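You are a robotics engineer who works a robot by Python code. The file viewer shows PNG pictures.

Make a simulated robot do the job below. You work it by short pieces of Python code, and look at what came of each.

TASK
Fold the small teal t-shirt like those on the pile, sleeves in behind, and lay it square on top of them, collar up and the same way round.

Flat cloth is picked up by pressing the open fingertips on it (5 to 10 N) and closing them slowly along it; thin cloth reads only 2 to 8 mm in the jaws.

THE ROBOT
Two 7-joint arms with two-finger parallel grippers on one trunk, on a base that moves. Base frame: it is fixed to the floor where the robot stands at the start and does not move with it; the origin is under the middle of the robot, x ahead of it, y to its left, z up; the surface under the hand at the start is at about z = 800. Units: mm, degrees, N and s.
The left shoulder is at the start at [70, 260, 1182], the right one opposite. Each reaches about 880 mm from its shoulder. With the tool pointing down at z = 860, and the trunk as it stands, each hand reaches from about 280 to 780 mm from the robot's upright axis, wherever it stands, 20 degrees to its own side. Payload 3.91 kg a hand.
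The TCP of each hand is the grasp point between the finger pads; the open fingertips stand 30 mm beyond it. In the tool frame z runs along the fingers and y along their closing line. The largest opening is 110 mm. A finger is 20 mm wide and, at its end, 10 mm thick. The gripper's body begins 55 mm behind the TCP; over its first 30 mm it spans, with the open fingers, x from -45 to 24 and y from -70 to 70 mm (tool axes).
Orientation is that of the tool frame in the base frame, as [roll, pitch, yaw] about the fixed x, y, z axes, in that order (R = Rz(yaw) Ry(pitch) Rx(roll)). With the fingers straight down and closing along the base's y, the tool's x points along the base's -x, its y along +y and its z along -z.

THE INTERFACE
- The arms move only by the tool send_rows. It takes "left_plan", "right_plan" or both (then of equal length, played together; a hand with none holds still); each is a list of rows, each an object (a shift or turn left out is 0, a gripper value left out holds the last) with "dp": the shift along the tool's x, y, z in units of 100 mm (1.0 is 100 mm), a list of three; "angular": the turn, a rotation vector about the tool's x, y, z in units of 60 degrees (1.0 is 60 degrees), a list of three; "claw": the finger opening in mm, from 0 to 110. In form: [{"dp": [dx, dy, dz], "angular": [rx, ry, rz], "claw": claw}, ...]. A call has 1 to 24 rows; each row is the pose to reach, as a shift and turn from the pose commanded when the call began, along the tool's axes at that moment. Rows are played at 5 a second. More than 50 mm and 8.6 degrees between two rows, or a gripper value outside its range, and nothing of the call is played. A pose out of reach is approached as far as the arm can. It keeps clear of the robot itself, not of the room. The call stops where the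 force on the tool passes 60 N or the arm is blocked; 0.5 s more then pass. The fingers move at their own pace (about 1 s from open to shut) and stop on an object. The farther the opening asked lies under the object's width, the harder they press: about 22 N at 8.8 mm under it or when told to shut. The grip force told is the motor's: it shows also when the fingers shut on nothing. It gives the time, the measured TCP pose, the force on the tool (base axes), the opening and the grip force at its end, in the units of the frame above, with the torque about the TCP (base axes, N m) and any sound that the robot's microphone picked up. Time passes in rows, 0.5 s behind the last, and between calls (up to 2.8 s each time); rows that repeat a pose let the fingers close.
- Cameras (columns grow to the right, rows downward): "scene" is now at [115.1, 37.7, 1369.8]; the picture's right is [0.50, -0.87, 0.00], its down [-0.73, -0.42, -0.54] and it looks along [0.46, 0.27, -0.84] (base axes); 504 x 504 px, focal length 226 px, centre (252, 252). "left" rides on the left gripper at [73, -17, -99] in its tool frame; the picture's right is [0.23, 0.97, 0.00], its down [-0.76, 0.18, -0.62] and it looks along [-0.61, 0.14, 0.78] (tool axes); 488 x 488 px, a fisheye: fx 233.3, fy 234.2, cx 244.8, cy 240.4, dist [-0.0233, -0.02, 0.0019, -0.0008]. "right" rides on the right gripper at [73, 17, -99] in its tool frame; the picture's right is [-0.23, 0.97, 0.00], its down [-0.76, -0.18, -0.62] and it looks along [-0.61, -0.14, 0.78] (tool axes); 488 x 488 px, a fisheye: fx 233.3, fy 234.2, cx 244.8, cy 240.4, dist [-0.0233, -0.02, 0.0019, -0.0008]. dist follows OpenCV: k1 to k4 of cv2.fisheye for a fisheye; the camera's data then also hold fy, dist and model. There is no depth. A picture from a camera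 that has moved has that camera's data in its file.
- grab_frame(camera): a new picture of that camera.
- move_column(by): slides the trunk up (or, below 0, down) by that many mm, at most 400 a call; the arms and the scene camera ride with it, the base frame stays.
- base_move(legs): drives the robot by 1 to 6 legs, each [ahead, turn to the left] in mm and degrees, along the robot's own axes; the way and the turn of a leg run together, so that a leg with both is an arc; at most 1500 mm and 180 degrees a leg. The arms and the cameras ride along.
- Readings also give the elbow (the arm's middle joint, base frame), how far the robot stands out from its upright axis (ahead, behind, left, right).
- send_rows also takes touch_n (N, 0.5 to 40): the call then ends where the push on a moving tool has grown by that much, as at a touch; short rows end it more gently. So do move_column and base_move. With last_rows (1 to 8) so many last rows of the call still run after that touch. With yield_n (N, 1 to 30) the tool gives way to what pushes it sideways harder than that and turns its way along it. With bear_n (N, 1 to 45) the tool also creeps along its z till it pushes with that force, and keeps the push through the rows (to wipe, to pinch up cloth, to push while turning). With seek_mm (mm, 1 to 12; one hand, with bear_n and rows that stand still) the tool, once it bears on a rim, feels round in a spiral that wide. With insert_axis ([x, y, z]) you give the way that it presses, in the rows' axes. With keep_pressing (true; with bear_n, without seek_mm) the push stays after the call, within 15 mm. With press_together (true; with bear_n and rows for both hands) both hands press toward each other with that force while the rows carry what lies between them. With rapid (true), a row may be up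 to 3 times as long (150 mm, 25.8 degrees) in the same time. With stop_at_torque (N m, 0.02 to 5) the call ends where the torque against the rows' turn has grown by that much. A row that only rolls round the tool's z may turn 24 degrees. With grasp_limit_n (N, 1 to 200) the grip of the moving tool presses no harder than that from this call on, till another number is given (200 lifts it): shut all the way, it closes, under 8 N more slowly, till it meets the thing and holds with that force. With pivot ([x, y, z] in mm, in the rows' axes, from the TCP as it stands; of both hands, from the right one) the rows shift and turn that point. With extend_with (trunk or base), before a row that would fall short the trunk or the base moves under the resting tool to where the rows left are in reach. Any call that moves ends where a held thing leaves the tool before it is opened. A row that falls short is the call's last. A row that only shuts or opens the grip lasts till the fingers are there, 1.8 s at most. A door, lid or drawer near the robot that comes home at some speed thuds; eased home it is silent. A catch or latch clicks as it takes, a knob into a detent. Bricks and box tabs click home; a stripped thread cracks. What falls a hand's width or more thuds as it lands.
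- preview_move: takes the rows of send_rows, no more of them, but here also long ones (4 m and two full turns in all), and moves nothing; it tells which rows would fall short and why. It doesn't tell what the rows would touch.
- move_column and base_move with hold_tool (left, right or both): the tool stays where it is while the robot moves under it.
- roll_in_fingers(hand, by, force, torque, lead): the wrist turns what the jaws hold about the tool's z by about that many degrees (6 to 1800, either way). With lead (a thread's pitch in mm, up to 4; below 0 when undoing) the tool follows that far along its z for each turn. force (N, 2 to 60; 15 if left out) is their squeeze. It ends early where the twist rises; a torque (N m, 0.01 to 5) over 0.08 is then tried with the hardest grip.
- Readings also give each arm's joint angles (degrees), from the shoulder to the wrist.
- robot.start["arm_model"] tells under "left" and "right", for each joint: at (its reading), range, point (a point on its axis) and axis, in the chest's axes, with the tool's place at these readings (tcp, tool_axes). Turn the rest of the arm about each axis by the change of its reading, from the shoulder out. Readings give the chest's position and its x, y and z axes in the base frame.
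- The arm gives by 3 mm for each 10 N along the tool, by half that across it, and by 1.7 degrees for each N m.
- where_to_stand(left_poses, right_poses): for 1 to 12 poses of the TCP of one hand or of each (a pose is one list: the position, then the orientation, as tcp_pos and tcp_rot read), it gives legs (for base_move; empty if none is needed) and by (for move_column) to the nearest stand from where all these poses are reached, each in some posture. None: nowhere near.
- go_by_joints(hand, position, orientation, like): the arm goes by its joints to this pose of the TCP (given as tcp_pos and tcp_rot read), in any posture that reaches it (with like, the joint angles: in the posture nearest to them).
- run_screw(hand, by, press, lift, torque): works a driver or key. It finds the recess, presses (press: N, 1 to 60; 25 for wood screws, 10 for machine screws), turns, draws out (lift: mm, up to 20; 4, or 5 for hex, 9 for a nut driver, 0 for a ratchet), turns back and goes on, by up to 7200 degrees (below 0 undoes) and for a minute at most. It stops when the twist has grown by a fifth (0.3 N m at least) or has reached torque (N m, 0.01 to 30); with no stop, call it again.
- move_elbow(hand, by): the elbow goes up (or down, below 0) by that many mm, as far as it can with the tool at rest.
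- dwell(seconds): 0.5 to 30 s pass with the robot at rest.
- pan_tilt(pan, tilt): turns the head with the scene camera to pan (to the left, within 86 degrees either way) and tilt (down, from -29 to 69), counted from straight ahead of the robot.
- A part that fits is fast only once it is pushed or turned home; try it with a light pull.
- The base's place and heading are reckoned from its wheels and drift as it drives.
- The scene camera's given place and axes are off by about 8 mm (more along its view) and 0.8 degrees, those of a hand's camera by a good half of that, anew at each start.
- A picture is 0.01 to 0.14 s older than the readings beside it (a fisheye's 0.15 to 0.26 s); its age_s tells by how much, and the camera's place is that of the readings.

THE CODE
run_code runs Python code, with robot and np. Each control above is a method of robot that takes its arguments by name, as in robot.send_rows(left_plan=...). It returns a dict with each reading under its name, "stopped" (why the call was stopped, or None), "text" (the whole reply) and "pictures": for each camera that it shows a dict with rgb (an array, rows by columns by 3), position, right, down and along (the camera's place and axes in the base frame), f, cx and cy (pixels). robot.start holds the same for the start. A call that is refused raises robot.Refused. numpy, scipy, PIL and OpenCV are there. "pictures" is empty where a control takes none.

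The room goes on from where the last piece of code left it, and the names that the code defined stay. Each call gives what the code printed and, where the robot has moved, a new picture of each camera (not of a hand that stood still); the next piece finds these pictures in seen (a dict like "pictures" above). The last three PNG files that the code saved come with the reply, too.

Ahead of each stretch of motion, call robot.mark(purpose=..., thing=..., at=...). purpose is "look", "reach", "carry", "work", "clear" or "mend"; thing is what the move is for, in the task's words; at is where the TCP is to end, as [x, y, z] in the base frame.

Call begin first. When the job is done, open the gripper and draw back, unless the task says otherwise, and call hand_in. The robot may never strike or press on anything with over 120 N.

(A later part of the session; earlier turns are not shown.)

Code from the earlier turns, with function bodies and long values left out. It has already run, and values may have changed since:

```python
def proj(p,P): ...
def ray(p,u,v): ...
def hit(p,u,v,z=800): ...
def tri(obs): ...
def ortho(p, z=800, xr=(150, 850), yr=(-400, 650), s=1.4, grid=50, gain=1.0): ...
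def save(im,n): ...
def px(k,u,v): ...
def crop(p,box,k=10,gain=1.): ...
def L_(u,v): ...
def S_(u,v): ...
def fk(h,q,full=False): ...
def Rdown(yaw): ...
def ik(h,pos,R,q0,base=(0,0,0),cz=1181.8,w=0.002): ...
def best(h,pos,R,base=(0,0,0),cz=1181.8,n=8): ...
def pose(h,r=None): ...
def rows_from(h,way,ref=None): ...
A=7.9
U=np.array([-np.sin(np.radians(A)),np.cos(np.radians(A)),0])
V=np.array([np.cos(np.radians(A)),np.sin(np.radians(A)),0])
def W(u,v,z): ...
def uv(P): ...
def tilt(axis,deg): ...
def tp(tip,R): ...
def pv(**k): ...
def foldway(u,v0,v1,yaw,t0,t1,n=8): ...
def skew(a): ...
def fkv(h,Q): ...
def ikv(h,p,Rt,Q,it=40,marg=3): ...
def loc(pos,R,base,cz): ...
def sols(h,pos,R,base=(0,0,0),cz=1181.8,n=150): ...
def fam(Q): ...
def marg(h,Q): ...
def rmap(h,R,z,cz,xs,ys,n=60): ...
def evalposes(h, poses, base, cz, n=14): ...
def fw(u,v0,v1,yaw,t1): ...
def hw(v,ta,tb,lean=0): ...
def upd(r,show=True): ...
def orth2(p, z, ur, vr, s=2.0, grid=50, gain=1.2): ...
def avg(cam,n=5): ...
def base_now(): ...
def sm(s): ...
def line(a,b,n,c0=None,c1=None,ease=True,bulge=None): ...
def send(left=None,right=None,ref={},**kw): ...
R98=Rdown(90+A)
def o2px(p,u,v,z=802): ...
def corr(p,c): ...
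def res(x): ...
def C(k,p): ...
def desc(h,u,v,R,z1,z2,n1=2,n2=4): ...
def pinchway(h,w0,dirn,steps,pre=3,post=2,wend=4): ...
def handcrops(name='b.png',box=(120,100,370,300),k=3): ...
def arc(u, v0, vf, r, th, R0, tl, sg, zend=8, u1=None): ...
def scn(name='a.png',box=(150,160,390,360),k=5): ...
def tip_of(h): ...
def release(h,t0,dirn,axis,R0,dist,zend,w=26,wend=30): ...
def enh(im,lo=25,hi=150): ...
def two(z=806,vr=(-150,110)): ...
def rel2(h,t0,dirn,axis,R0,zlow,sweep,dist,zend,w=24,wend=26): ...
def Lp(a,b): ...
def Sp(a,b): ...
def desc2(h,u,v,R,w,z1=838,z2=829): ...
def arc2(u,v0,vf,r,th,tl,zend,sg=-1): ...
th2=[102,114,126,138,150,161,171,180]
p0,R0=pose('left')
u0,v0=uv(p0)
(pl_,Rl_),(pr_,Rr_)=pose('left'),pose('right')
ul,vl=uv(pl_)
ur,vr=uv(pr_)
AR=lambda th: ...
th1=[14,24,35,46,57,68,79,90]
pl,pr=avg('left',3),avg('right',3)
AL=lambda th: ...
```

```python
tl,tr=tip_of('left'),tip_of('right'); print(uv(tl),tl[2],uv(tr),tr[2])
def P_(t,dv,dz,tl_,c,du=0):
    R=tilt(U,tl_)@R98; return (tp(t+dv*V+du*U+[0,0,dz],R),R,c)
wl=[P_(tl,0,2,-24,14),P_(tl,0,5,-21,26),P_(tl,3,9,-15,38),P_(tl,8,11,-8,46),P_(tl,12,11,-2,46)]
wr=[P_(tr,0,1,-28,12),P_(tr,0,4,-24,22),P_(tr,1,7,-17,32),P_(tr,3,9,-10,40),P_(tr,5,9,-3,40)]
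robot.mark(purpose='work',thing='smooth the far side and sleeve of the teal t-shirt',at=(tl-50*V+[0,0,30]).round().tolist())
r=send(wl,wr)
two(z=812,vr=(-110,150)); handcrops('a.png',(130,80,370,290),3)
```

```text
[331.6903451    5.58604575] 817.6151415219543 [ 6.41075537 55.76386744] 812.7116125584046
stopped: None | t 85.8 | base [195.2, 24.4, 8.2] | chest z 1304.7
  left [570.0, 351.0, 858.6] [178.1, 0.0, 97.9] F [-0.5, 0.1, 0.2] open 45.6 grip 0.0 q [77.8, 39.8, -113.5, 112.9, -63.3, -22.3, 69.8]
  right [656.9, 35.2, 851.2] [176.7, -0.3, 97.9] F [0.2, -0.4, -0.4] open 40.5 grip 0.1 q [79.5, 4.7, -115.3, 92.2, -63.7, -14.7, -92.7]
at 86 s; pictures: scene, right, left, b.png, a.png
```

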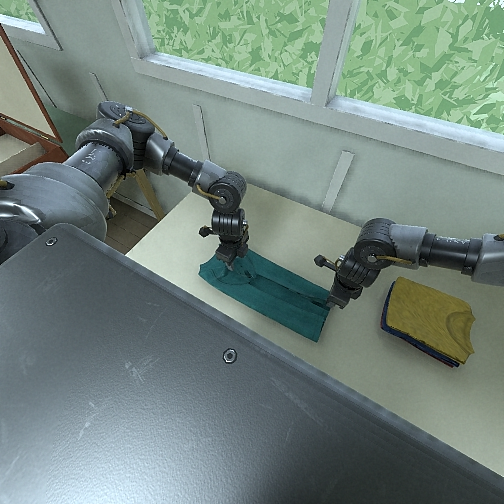

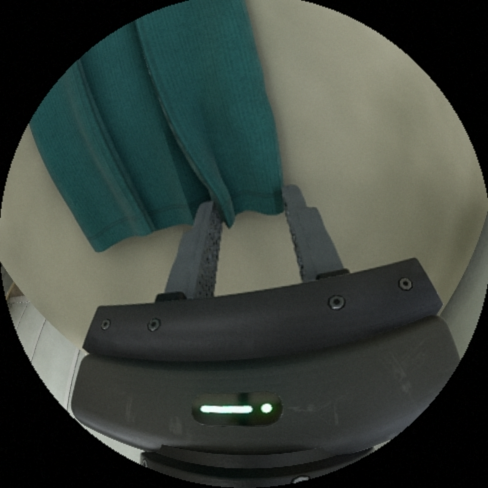

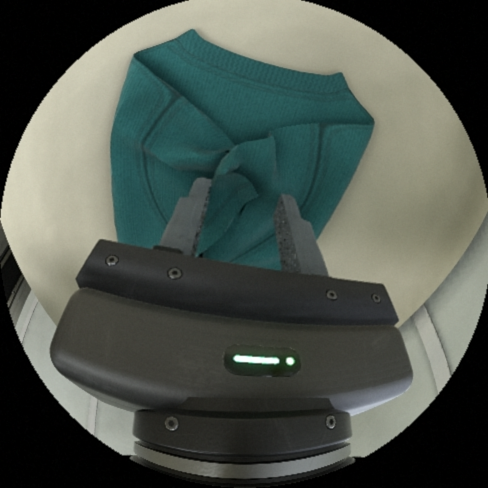

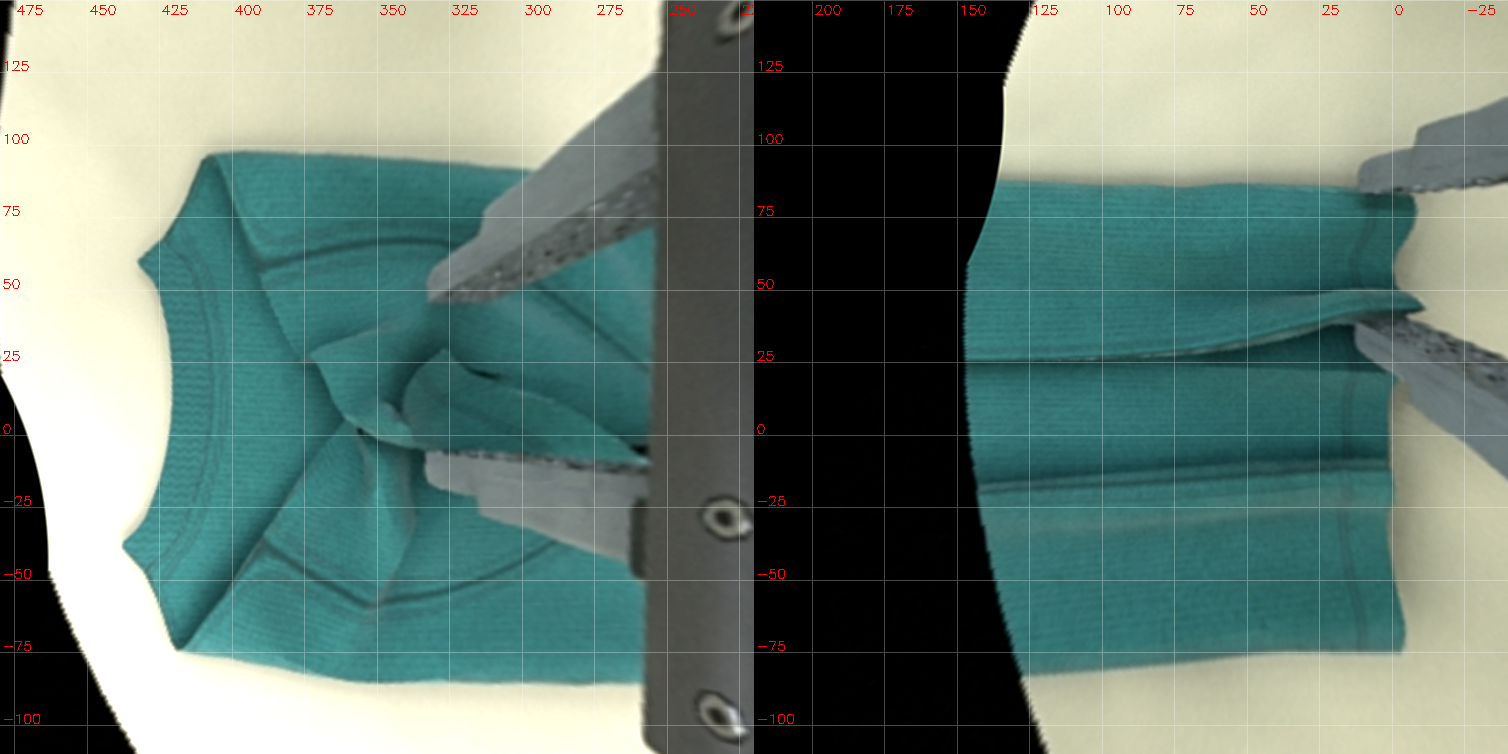

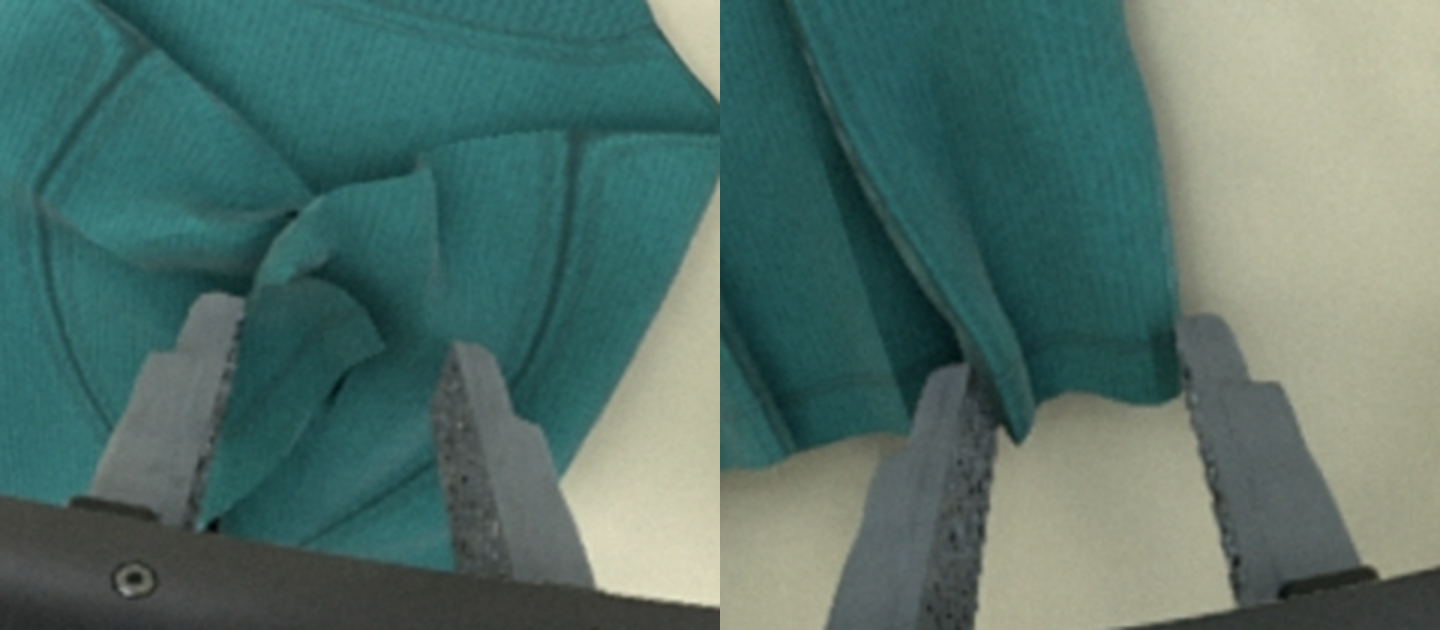

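```python
def Q_(u,v,z,tl_,c):
    R=tilt(U,tl_)@R98; return (tp(W(u,v,z),R),R,c)
wl=[Q_(328,18,822,4,46),Q_(326,17,818,9,44),Q_(325,10,817,11,38),Q_(324,1,817,12,31),Q_(323,-10,818,12,25),Q_(322,-24,819,12,24),Q_(321,-38,820,12,24),Q_(320,-52,823,10,24),Q_(318,-62,840,6,24),Q_(312,-66,865,2,24),Q_(305,-68,880,0,24)]
wr=[Q_(6,54,821,0,40),Q_(6,44,819,0,36),Q_(6,33,817,0,32),Q_(6,22,816,0,28),Q_(6,12,816,0,28),Q_(6,4,818,0,28),Q_(6,0,826,0,28),Q_(6,0,840,0,28),Q_(6,2,855,0,28),Q_(6,6,870,0,28),Q_(6,10,880,0,28)]
pv(left=wl,right=wr)
r=send(wl,wr)
two(z=810,vr=(-130,130)); scn(box=(160,180,400,380))
save(orth2(C('scene',avg('scene',4)),807,(-50,480),(-120,160),2.7,25,1.4),'c.png')
```

```text
every row is in reach
stopped: None | t 88.8 | base [195.2, 24.4, 8.2] | chest z 1306.0
  left [488.6, 314.3, 909.7] [179.9, -0.1, 98.0] F [0.0, 0.2, 0.1] open 22.7 grip 0.1 q [82.9, 36.1, -117.0, 134.5, -70.8, -25.8, 95.4]
  right [607.5, 28.9, 909.7] [-179.8, 0.3, 98.0] F [0.2, -0.2, -0.2] open 28.5 grip 0.0 q [84.1, 5.5, -110.9, 106.4, -71.2, -11.3, -79.7]
at 89 s; pictures: scene, right, left, b.png, a.png, c.png
```

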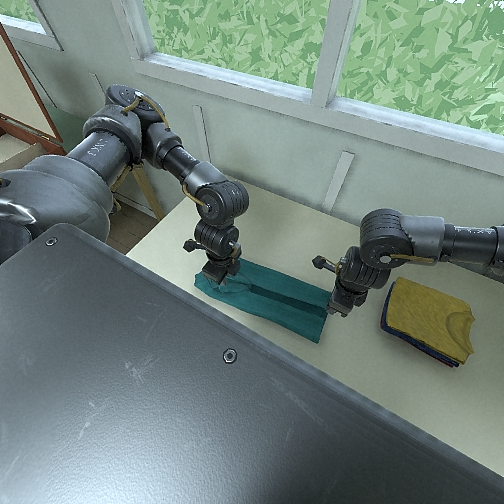

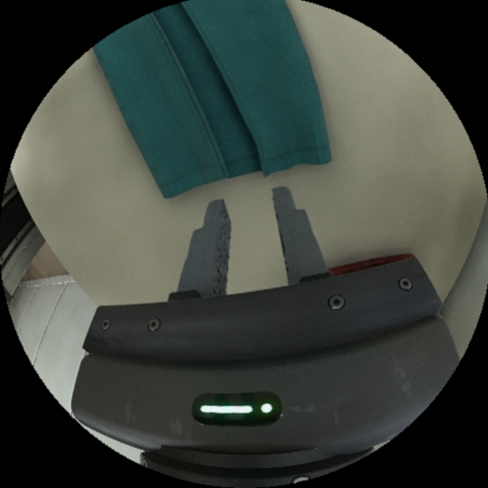

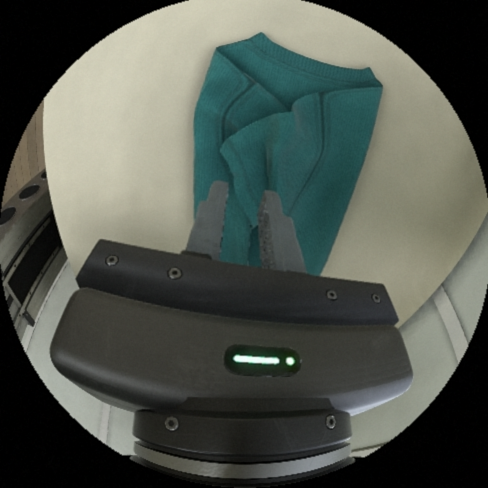

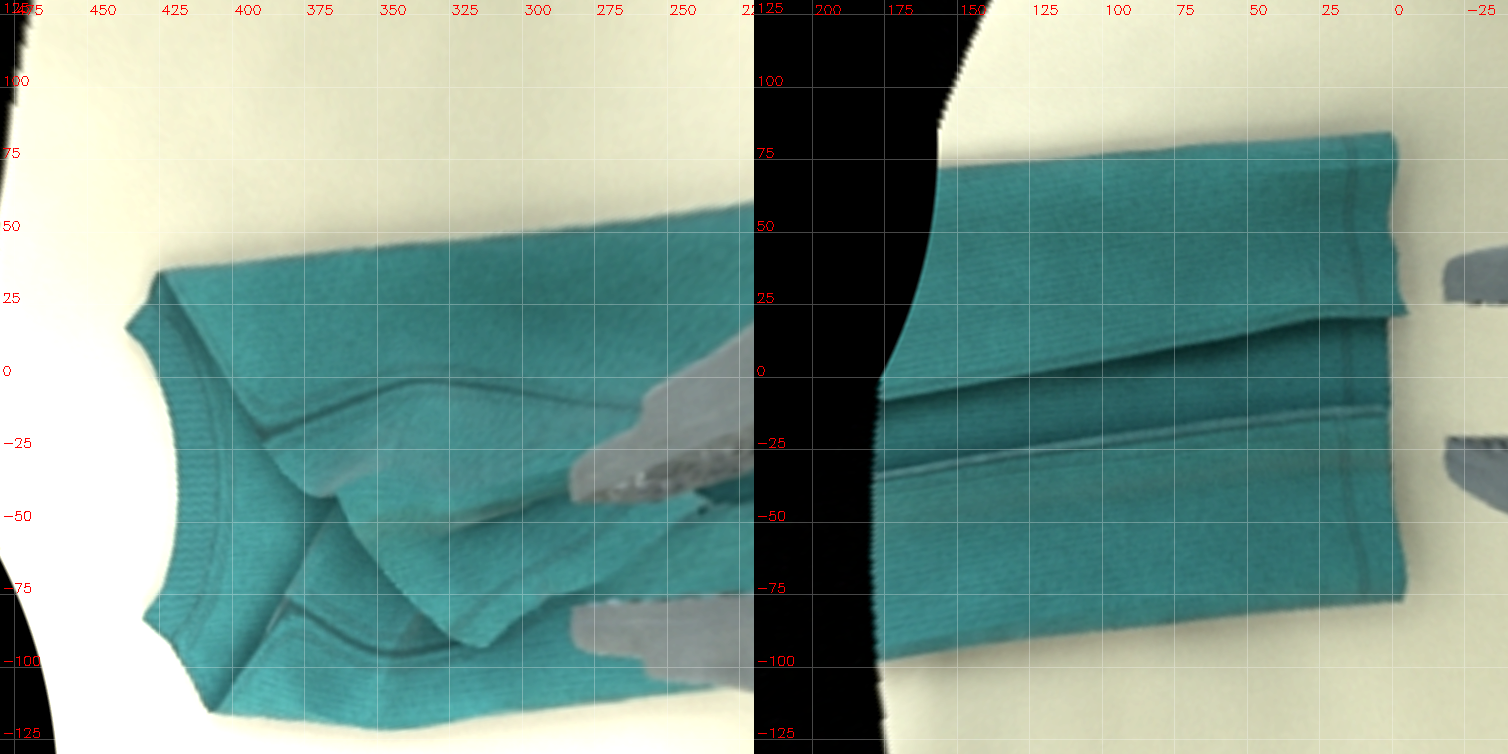

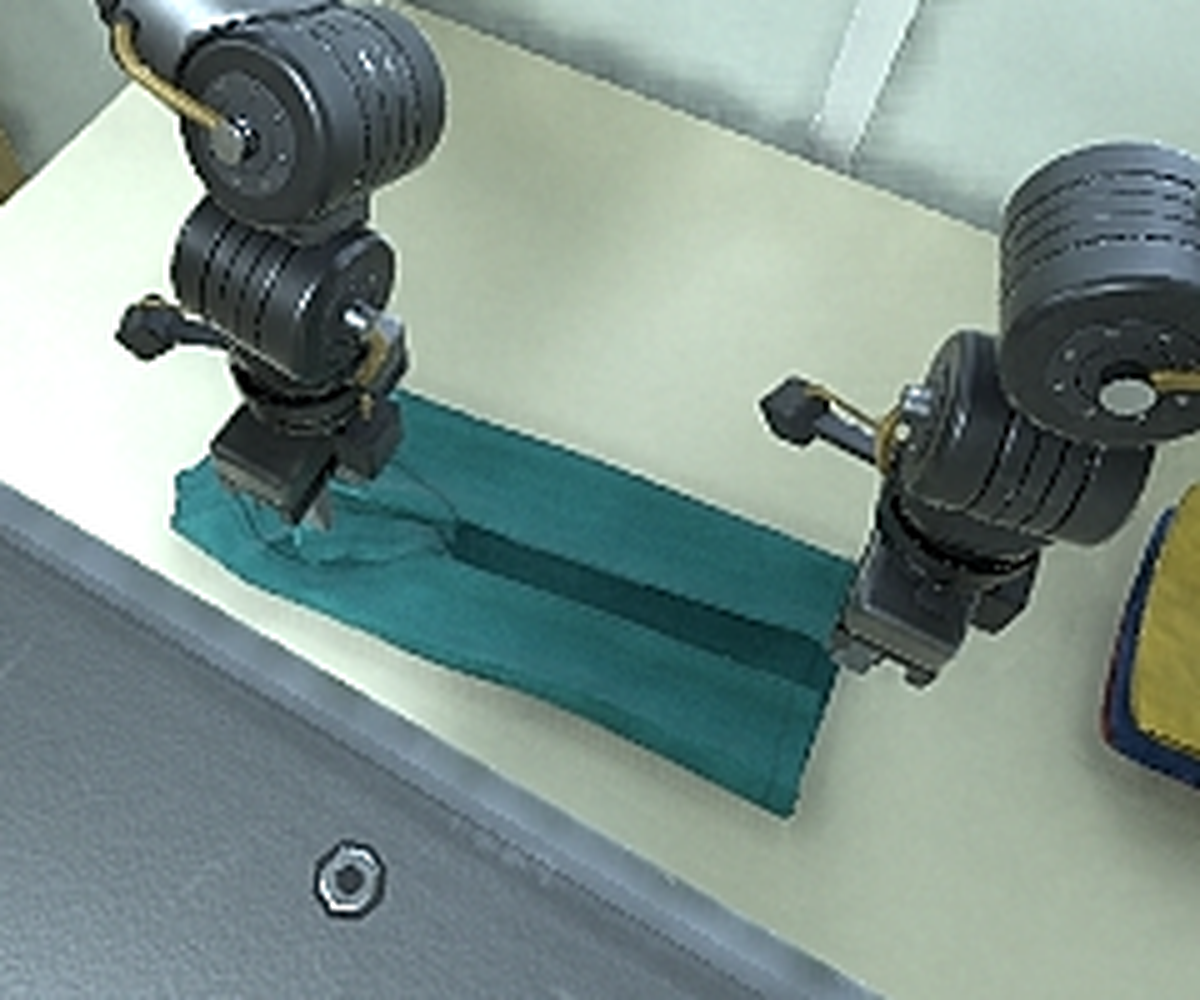

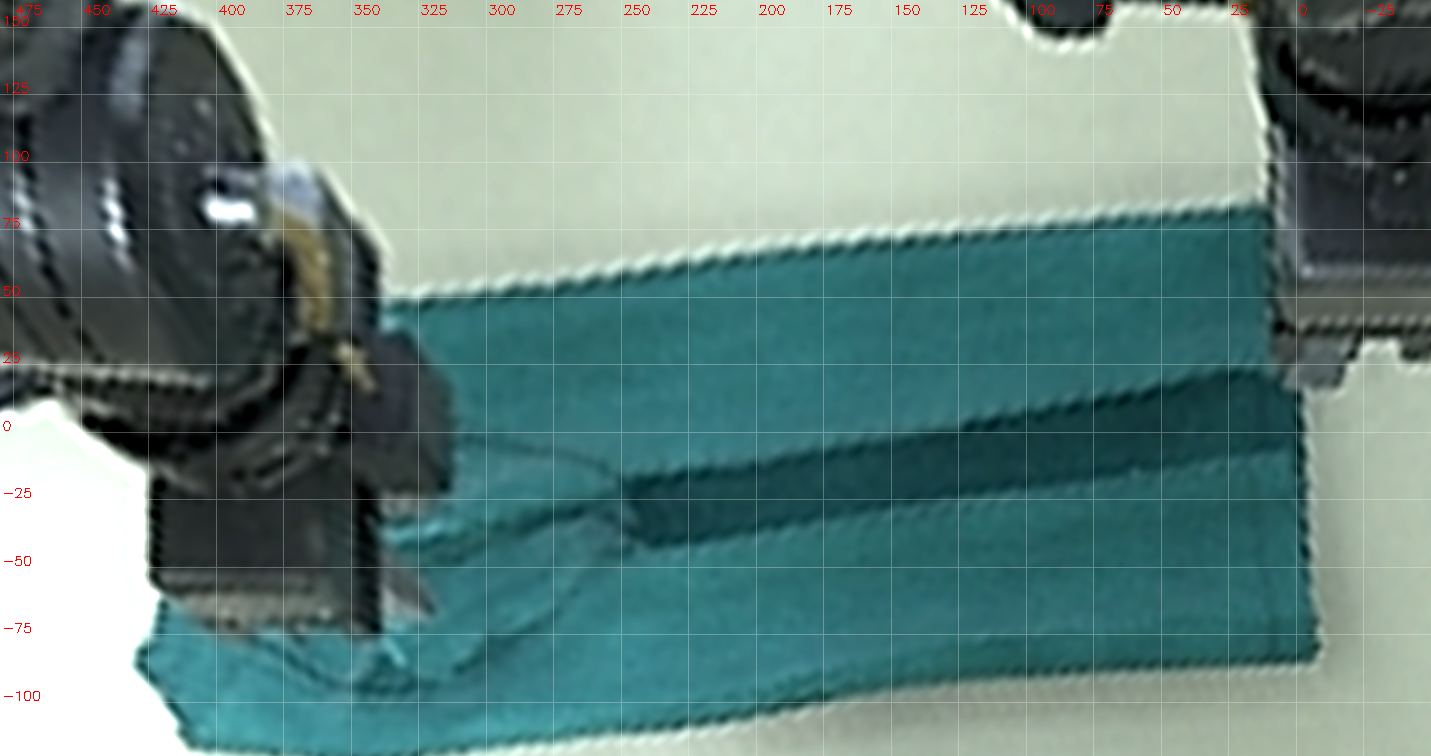

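```python
PLa=avg('left',5); PRa=avg('right',5)
R112=Rdown(90+A+14); R102=Rdown(90+A+4)
robot.mark(purpose='mend',thing='far side fold of the teal t-shirt',at=W(313,-45,848).round().tolist())
r=send(line(pose('left'),(W(313,-40,875),R112),4,23,32),line(pose('right'),(W(9,28,866),R102),4,28,32))
PLb=avg('left',5); PRb=avg('right',5)
save(np.hstack([orth2(C('left',PLa),815,(240,420),(-130,60),4.2,25,1.7),orth2(C('left',PLb),815,(240,420),(-130,60),4.2,25,1.7)]),'a.png')
save(np.hstack([orth2(C('right',PRa),810,(-30,130),(-60,100),4.7,25,1.7),orth2(C('right',PRb),810,(-30,130),(-60,100),4.7,25,1.7)]),'b.png')
save(enh(crop(PLb,(150,70,370,280),5),25,125),'c.png')
for p in (PLa,PLb,PRa,PRb): print(uv(p['position']).round(),p['position'][2])
```

```text
stopped: None | t 90.1 | base [195.2, 24.4, 8.2] | chest z 1306.0
  left [516.6, 324.9, 875.6] [180.0, 0.0, 111.6] F [0.0, 0.1, -0.2] open 31.8 grip 0.0 q [78.8, 37.9, -115.8, 124.3, -66.9, -25.4, 96.7]
  right [625.5, 33.0, 865.9] [179.7, 0.0, 101.6] F [0.1, -0.3, 0.0] open 31.5 grip 0.1 q [80.0, 4.7, -113.9, 97.8, -66.7, -13.4, -91.2]
[379. -87.] 1008.9
[380. -74.] 974.6
[79. 28.] 1007.3
[82. 41.] 963.9
at 90 s; pictures: scene, right, left, a.png, b.png, c.png
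```

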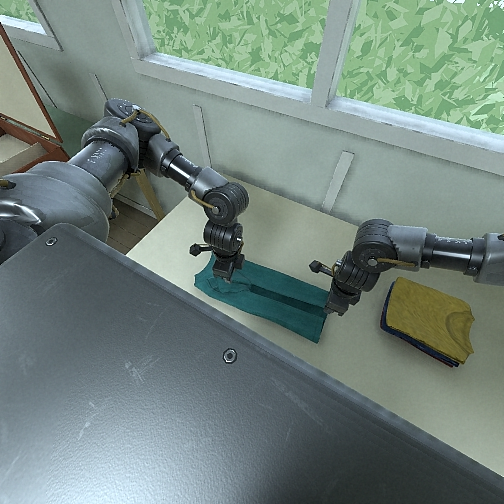

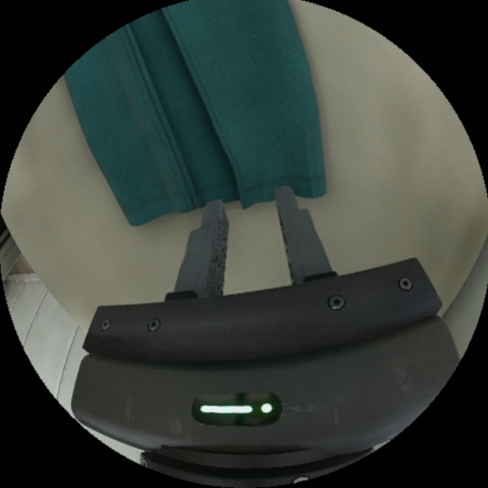

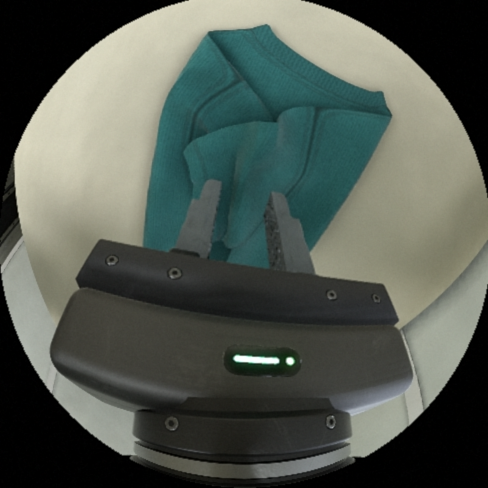

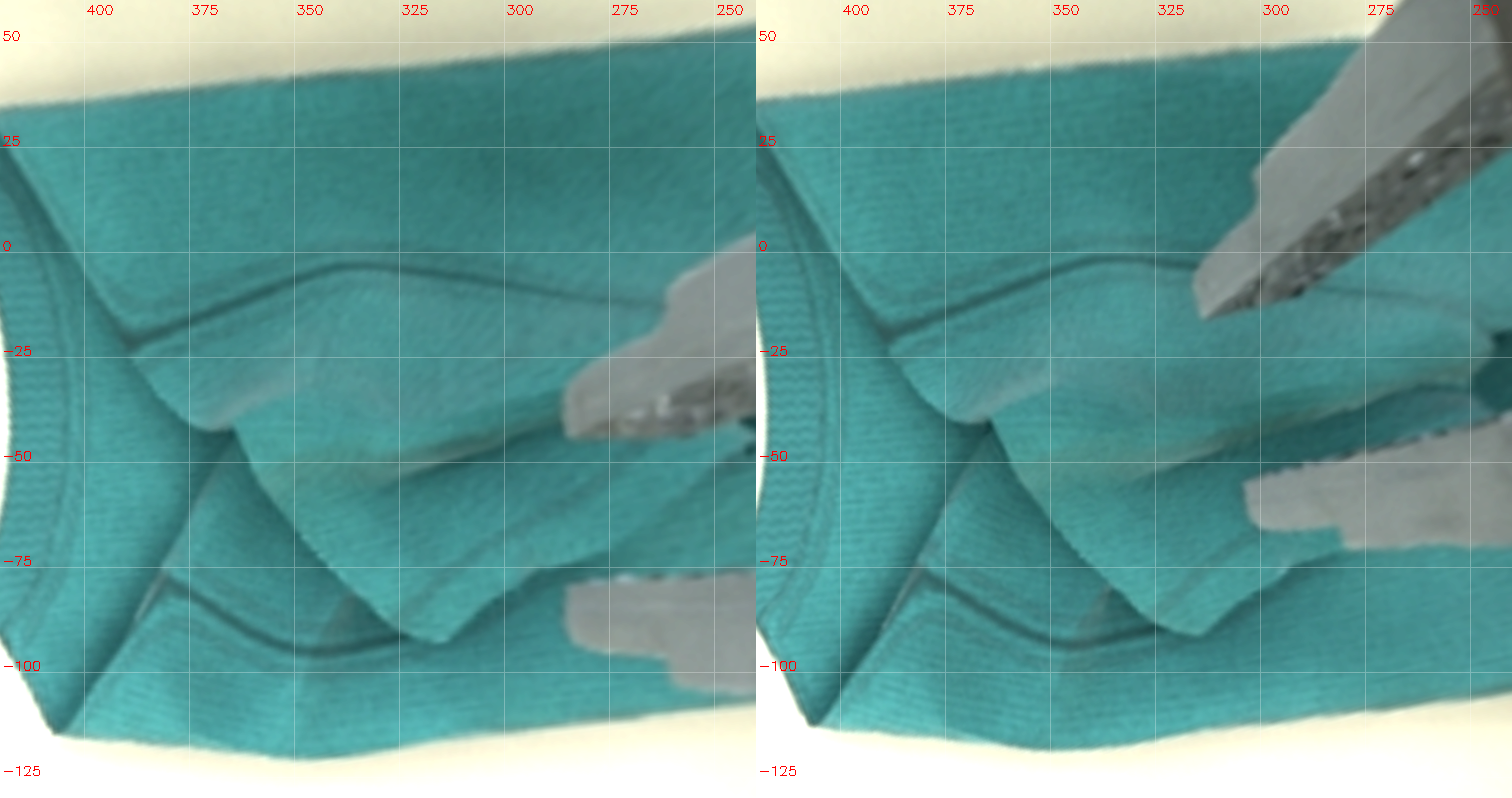

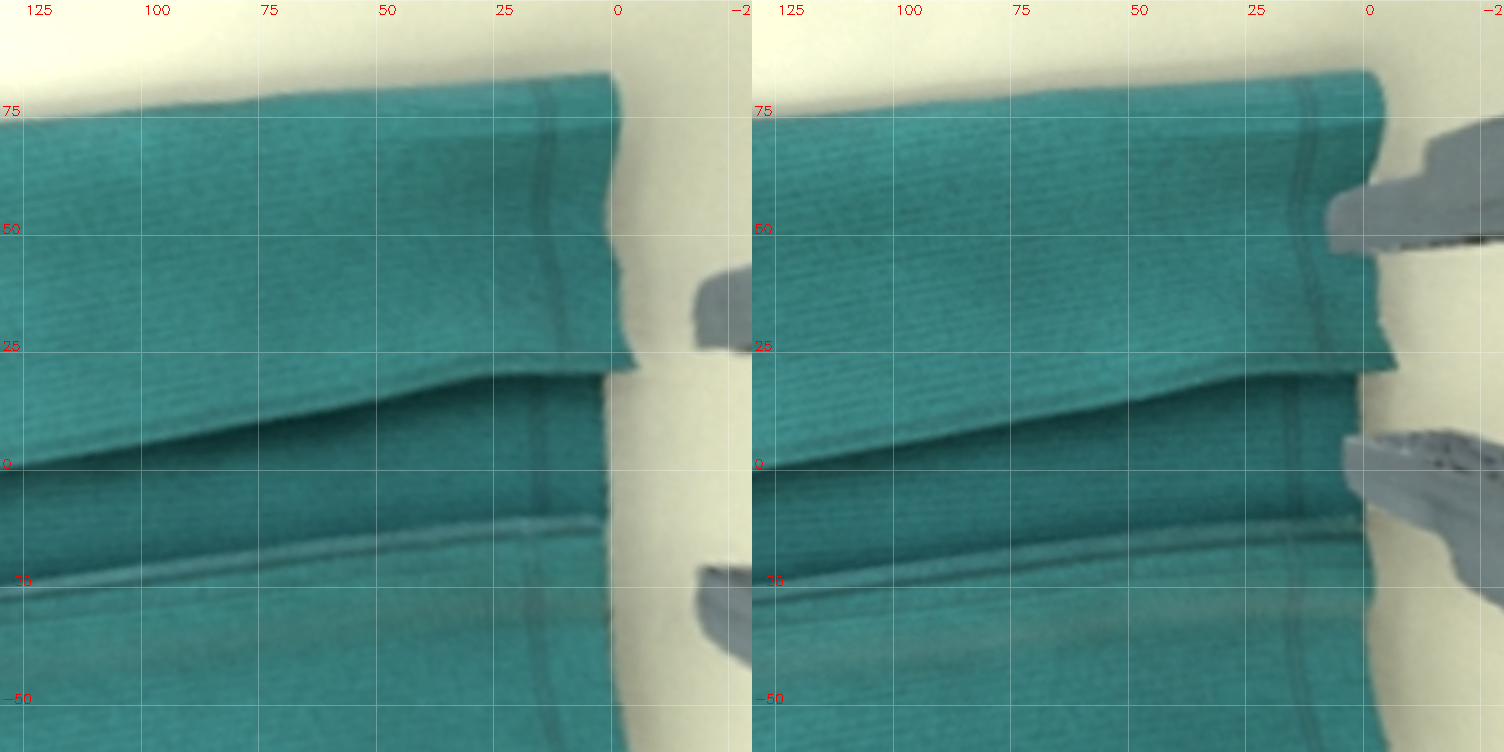

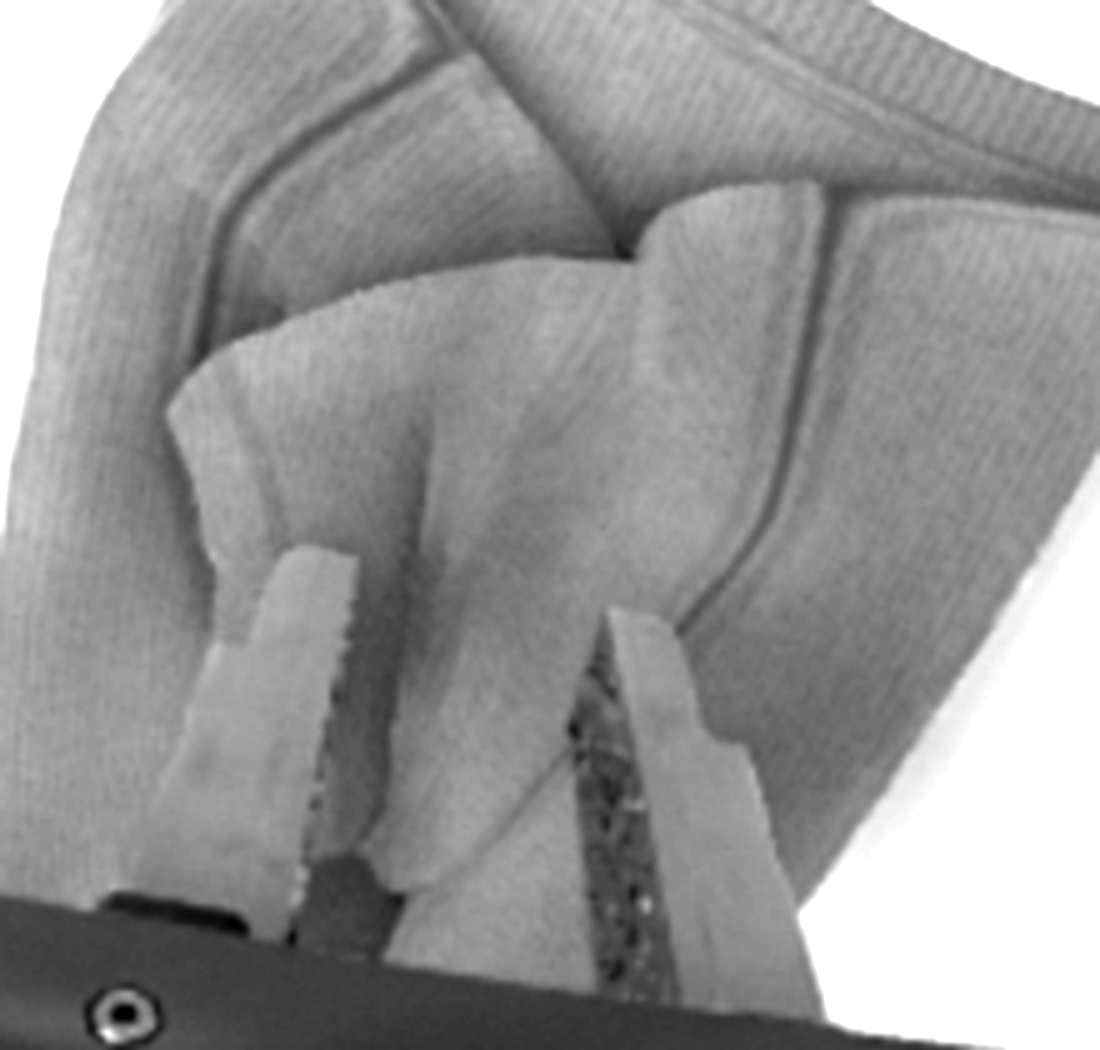

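```python
ps=avg('scene',12); cs=C('scene',ps)
save(enh(crop(ps,(190,255,265,310),18),50,150),'a.png')
# predicted scene pixels of the tip for several heights
cl=C('left',PLb); tip_px=(150+168/5-.5,70+410/5-.5)
for z in (810,815,820,825,830):
    X=hit(cl,*tip_px,z); q=proj(cs,X); print(z,uv(X).round(1),((q+.5-[190,255])*18).round())
for nm,(a,b) in dict(notch=(635,262),seamtop=(835,195),nearseamtop=(455,45)).items():
    print(nm,[((proj(cs,hit(cl,150+a/5-.5,70+b/5-.5,z))+.5-[190,255])*18).round().tolist() for z in (810,820,830)])
```

```text
810 [312.8 -91.8] [592. 678.]
815 [314.7 -91.2] [581. 660.]
820 [316.7 -90.6] [571. 641.]
825 [318.6 -90.1] [560. 622.]
830 [320.6 -89.5] [550. 603.]
notch [[524.0, 320.0], [507.0, 301.0], [490.0, 282.0]]
seamtop [[477.0, 181.0], [463.0, 169.0], [448.0, 156.0]]
nearseamtop [[328.0, 435.0], [321.0, 411.0], [313.0, 385.0]]
at 90 s; pictures: a.png
```

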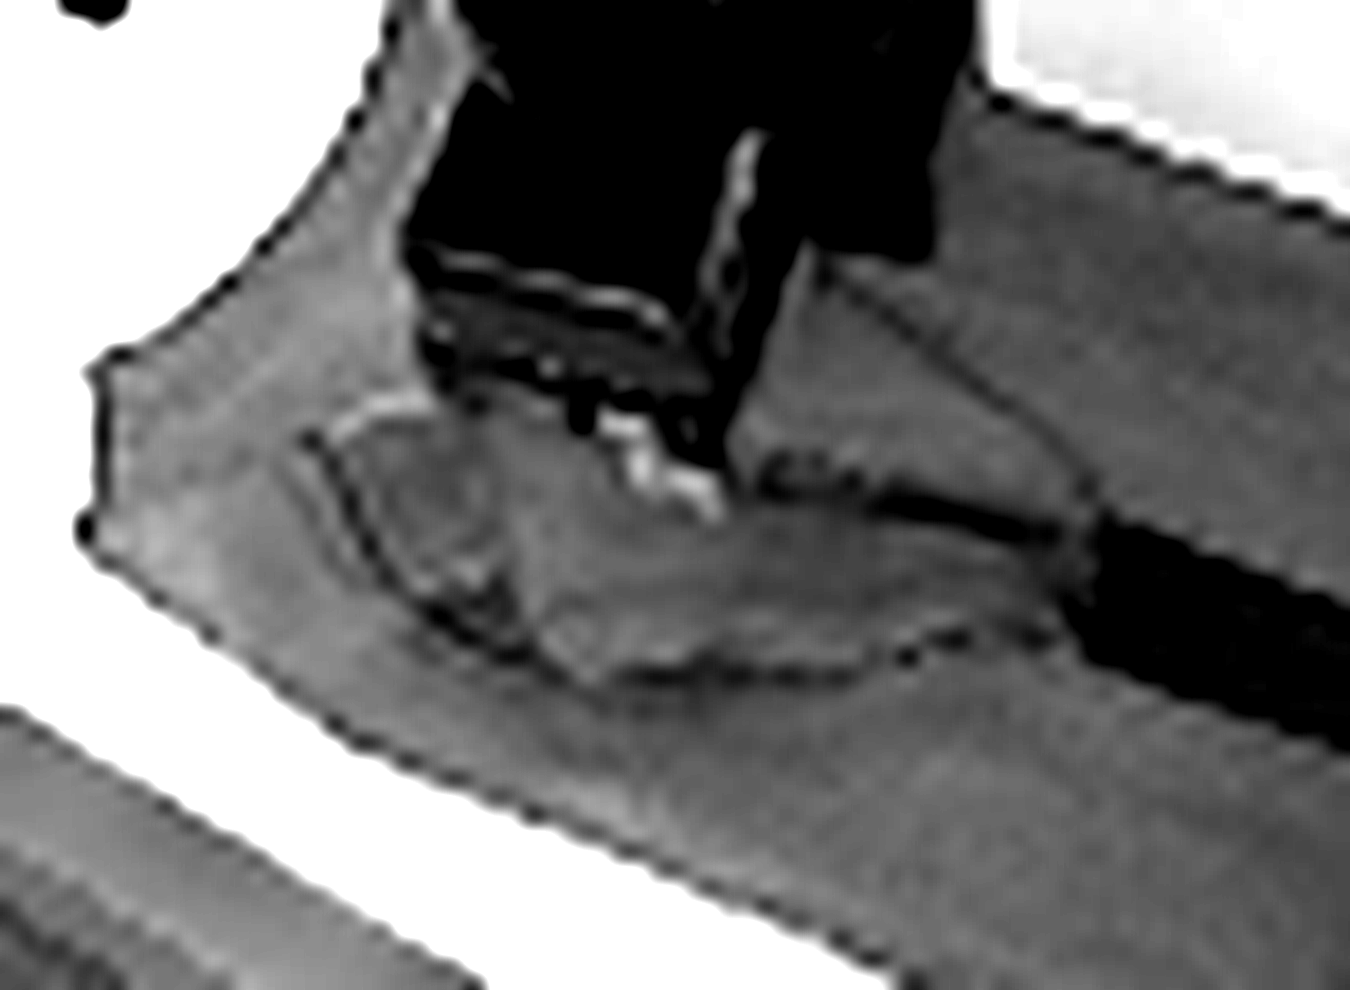

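```python
R115=Rdown(90+A+17)
wl=[(W(310,-41,862),R115,30),(W(308,-42,851),R115,30),(W(308,-42,845.5),R115,30),(W(308,-42,845.5),R115,30)]+[(W(308,-42,845.5),R115,c) for c in (24,18,12,6,0,0)]
wr=[(W(9,28,853),R102,32),(W(9,28,843),R102,32),(W(9,28,838.5),R102,32),(W(9,28,838.5),R102,32)]+[(W(9,28+(32-max(c,4))/4,838.5),R102,c) for c in (25,19,12,6,0,0)]
r=send(wl,wr)
handcrops('a.png',(130,80,370,290),3)
```

```text
stopped: None | t 97.2 | base [195.2, 24.4, 8.2] | chest z 1306.0
  left [515.3, 320.8, 845.1] [-179.9, -0.1, 115.1] F [0.0, 0.2, 0.5] open 7.2 grip 2.5 q [74.4, 36.9, -115.9, 120.0, -64.4, -27.9, 96.6]
  right [632.9, 35.5, 838.9] [-179.6, 0.0, 102.2] F [-0.1, -0.2, 0.6] open 2.6 grip 22.1 q [77.3, 4.0, -115.4, 92.0, -64.2, -13.1, -96.4]
at 97 s; pictures: scene, right, left, a.png
```

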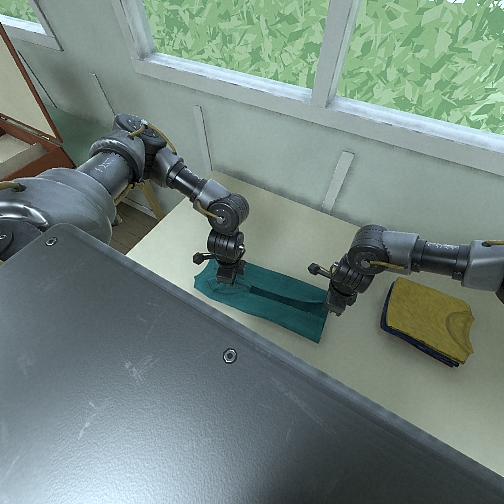

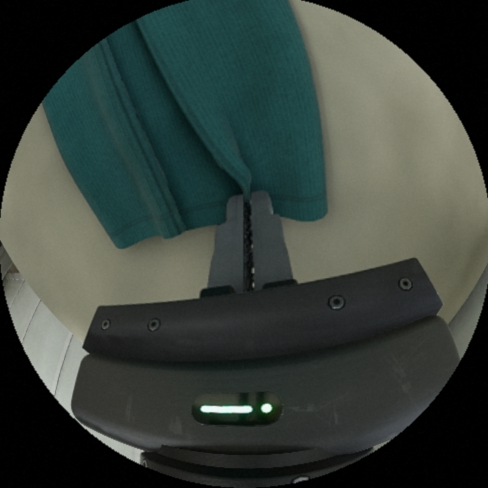

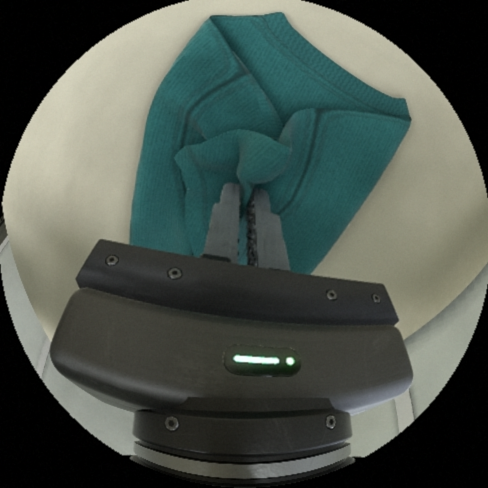

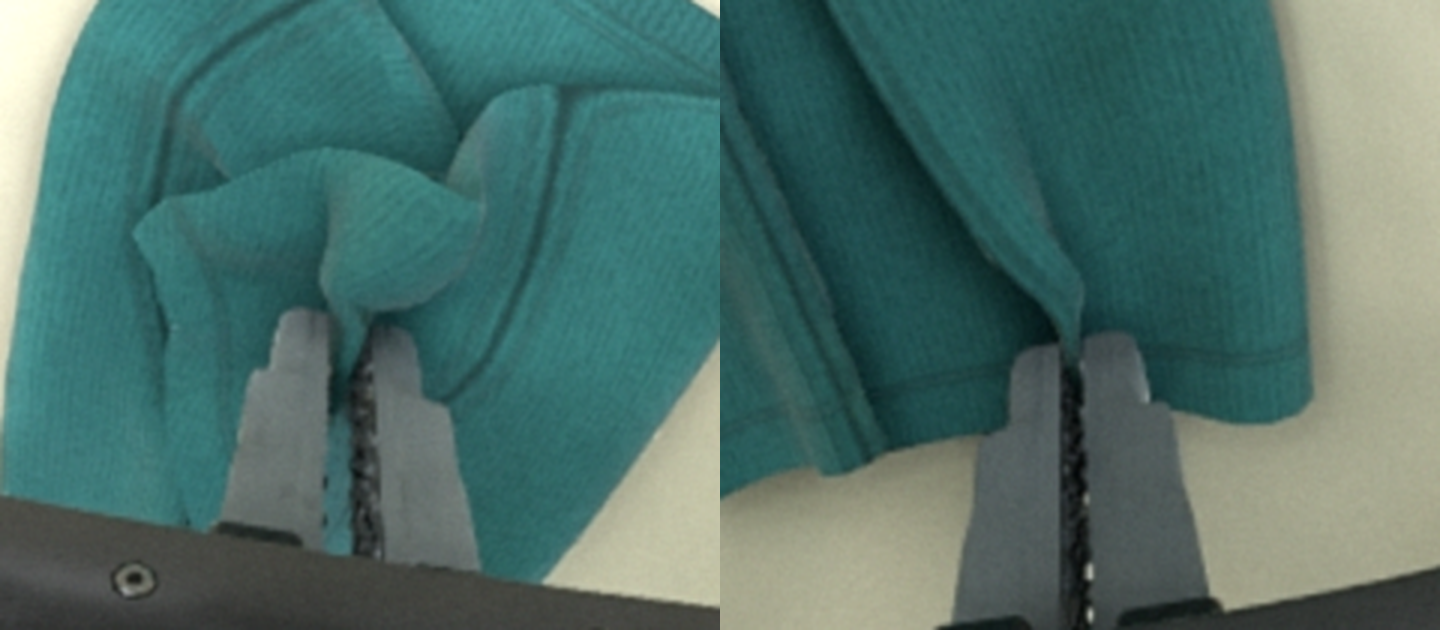

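```python
def Y_(u,v,z,yaw,c=0): return (W(u,v,z+30),Rdown(90+A+yaw),c)
wl=[Y_(308,-41,822,17),Y_(308,-35,836,15),Y_(309,-23,850,13),Y_(310,-6,861,11)]
wr=[Y_(9,35,812,4),Y_(9,37,819,4),Y_(9,42,828,4),Y_(9,50,837,4)]
r=send(wl,wr)
scn(box=(160,200,400,400)); handcrops('b.png',(110,40,390,290),2)
```

```text
stopped: None | t 98.5 | base [195.2, 24.4, 8.2] | chest z 1304.4
  left [549.9, 327.0, 891.3] [180.0, 0.4, 108.8] F [-0.2, 0.1, -0.1] open 7.0 grip 2.3 q [82.4, 37.5, -114.7, 120.7, -66.7, -19.8, 91.1]
  right [647.6, 36.1, 867.1] [-180.0, -0.2, 101.7] F [0.2, -0.2, -0.2] open 2.6 grip 22.1 q [81.4, 4.7, -114.6, 93.8, -65.0, -10.3, -94.9]
at 99 s; pictures: scene, right, left, a.png, b.png
```

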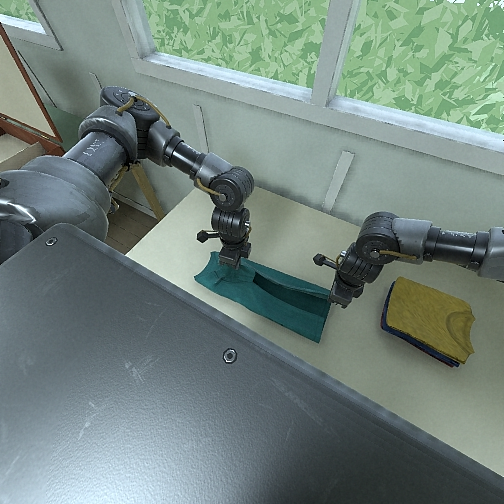

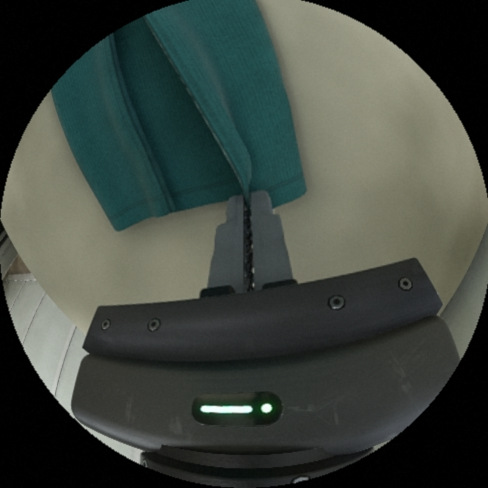

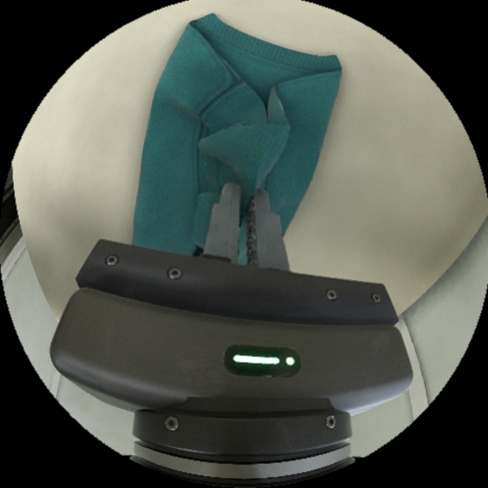

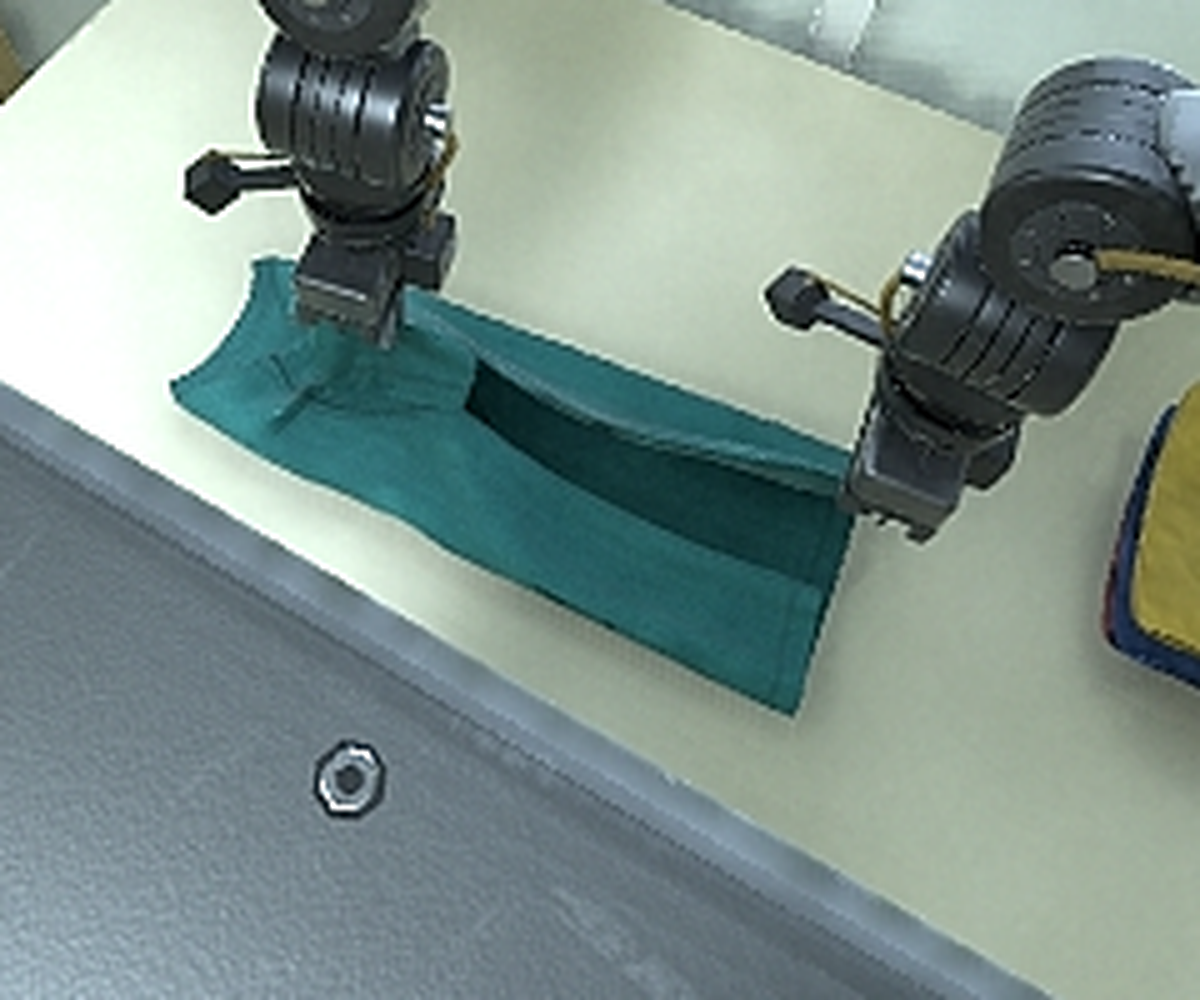

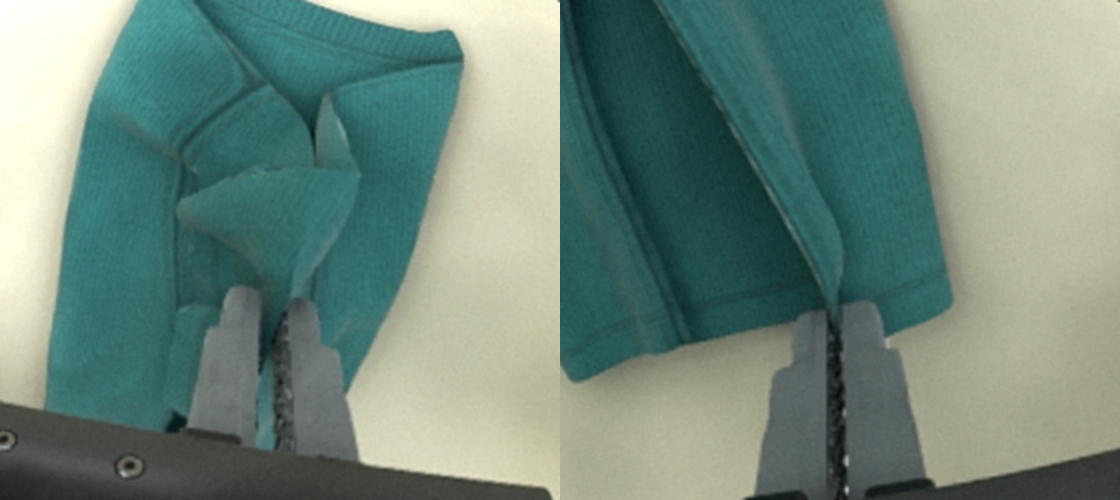

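```python
pl=avg('left',5); ps=avg('scene',8)
save(orth2(C('scene',ps),807,(-50,480),(-150,130),2.7,25,1.4),'a.png')
save(orth2(C('left',pl),808,(220,470),(-150,100),4,25,1.6),'b.png')
save(np.hstack([enh(crop(ps,(190,245,275,315),10),45,150),np.pad(enh(crop(pl,(160,70,320,270),3),25,125),((0,100),(0,0),(0,0)))]),'c.png')
```

```text
at 99 s; pictures: a.png, b.png, c.png
```

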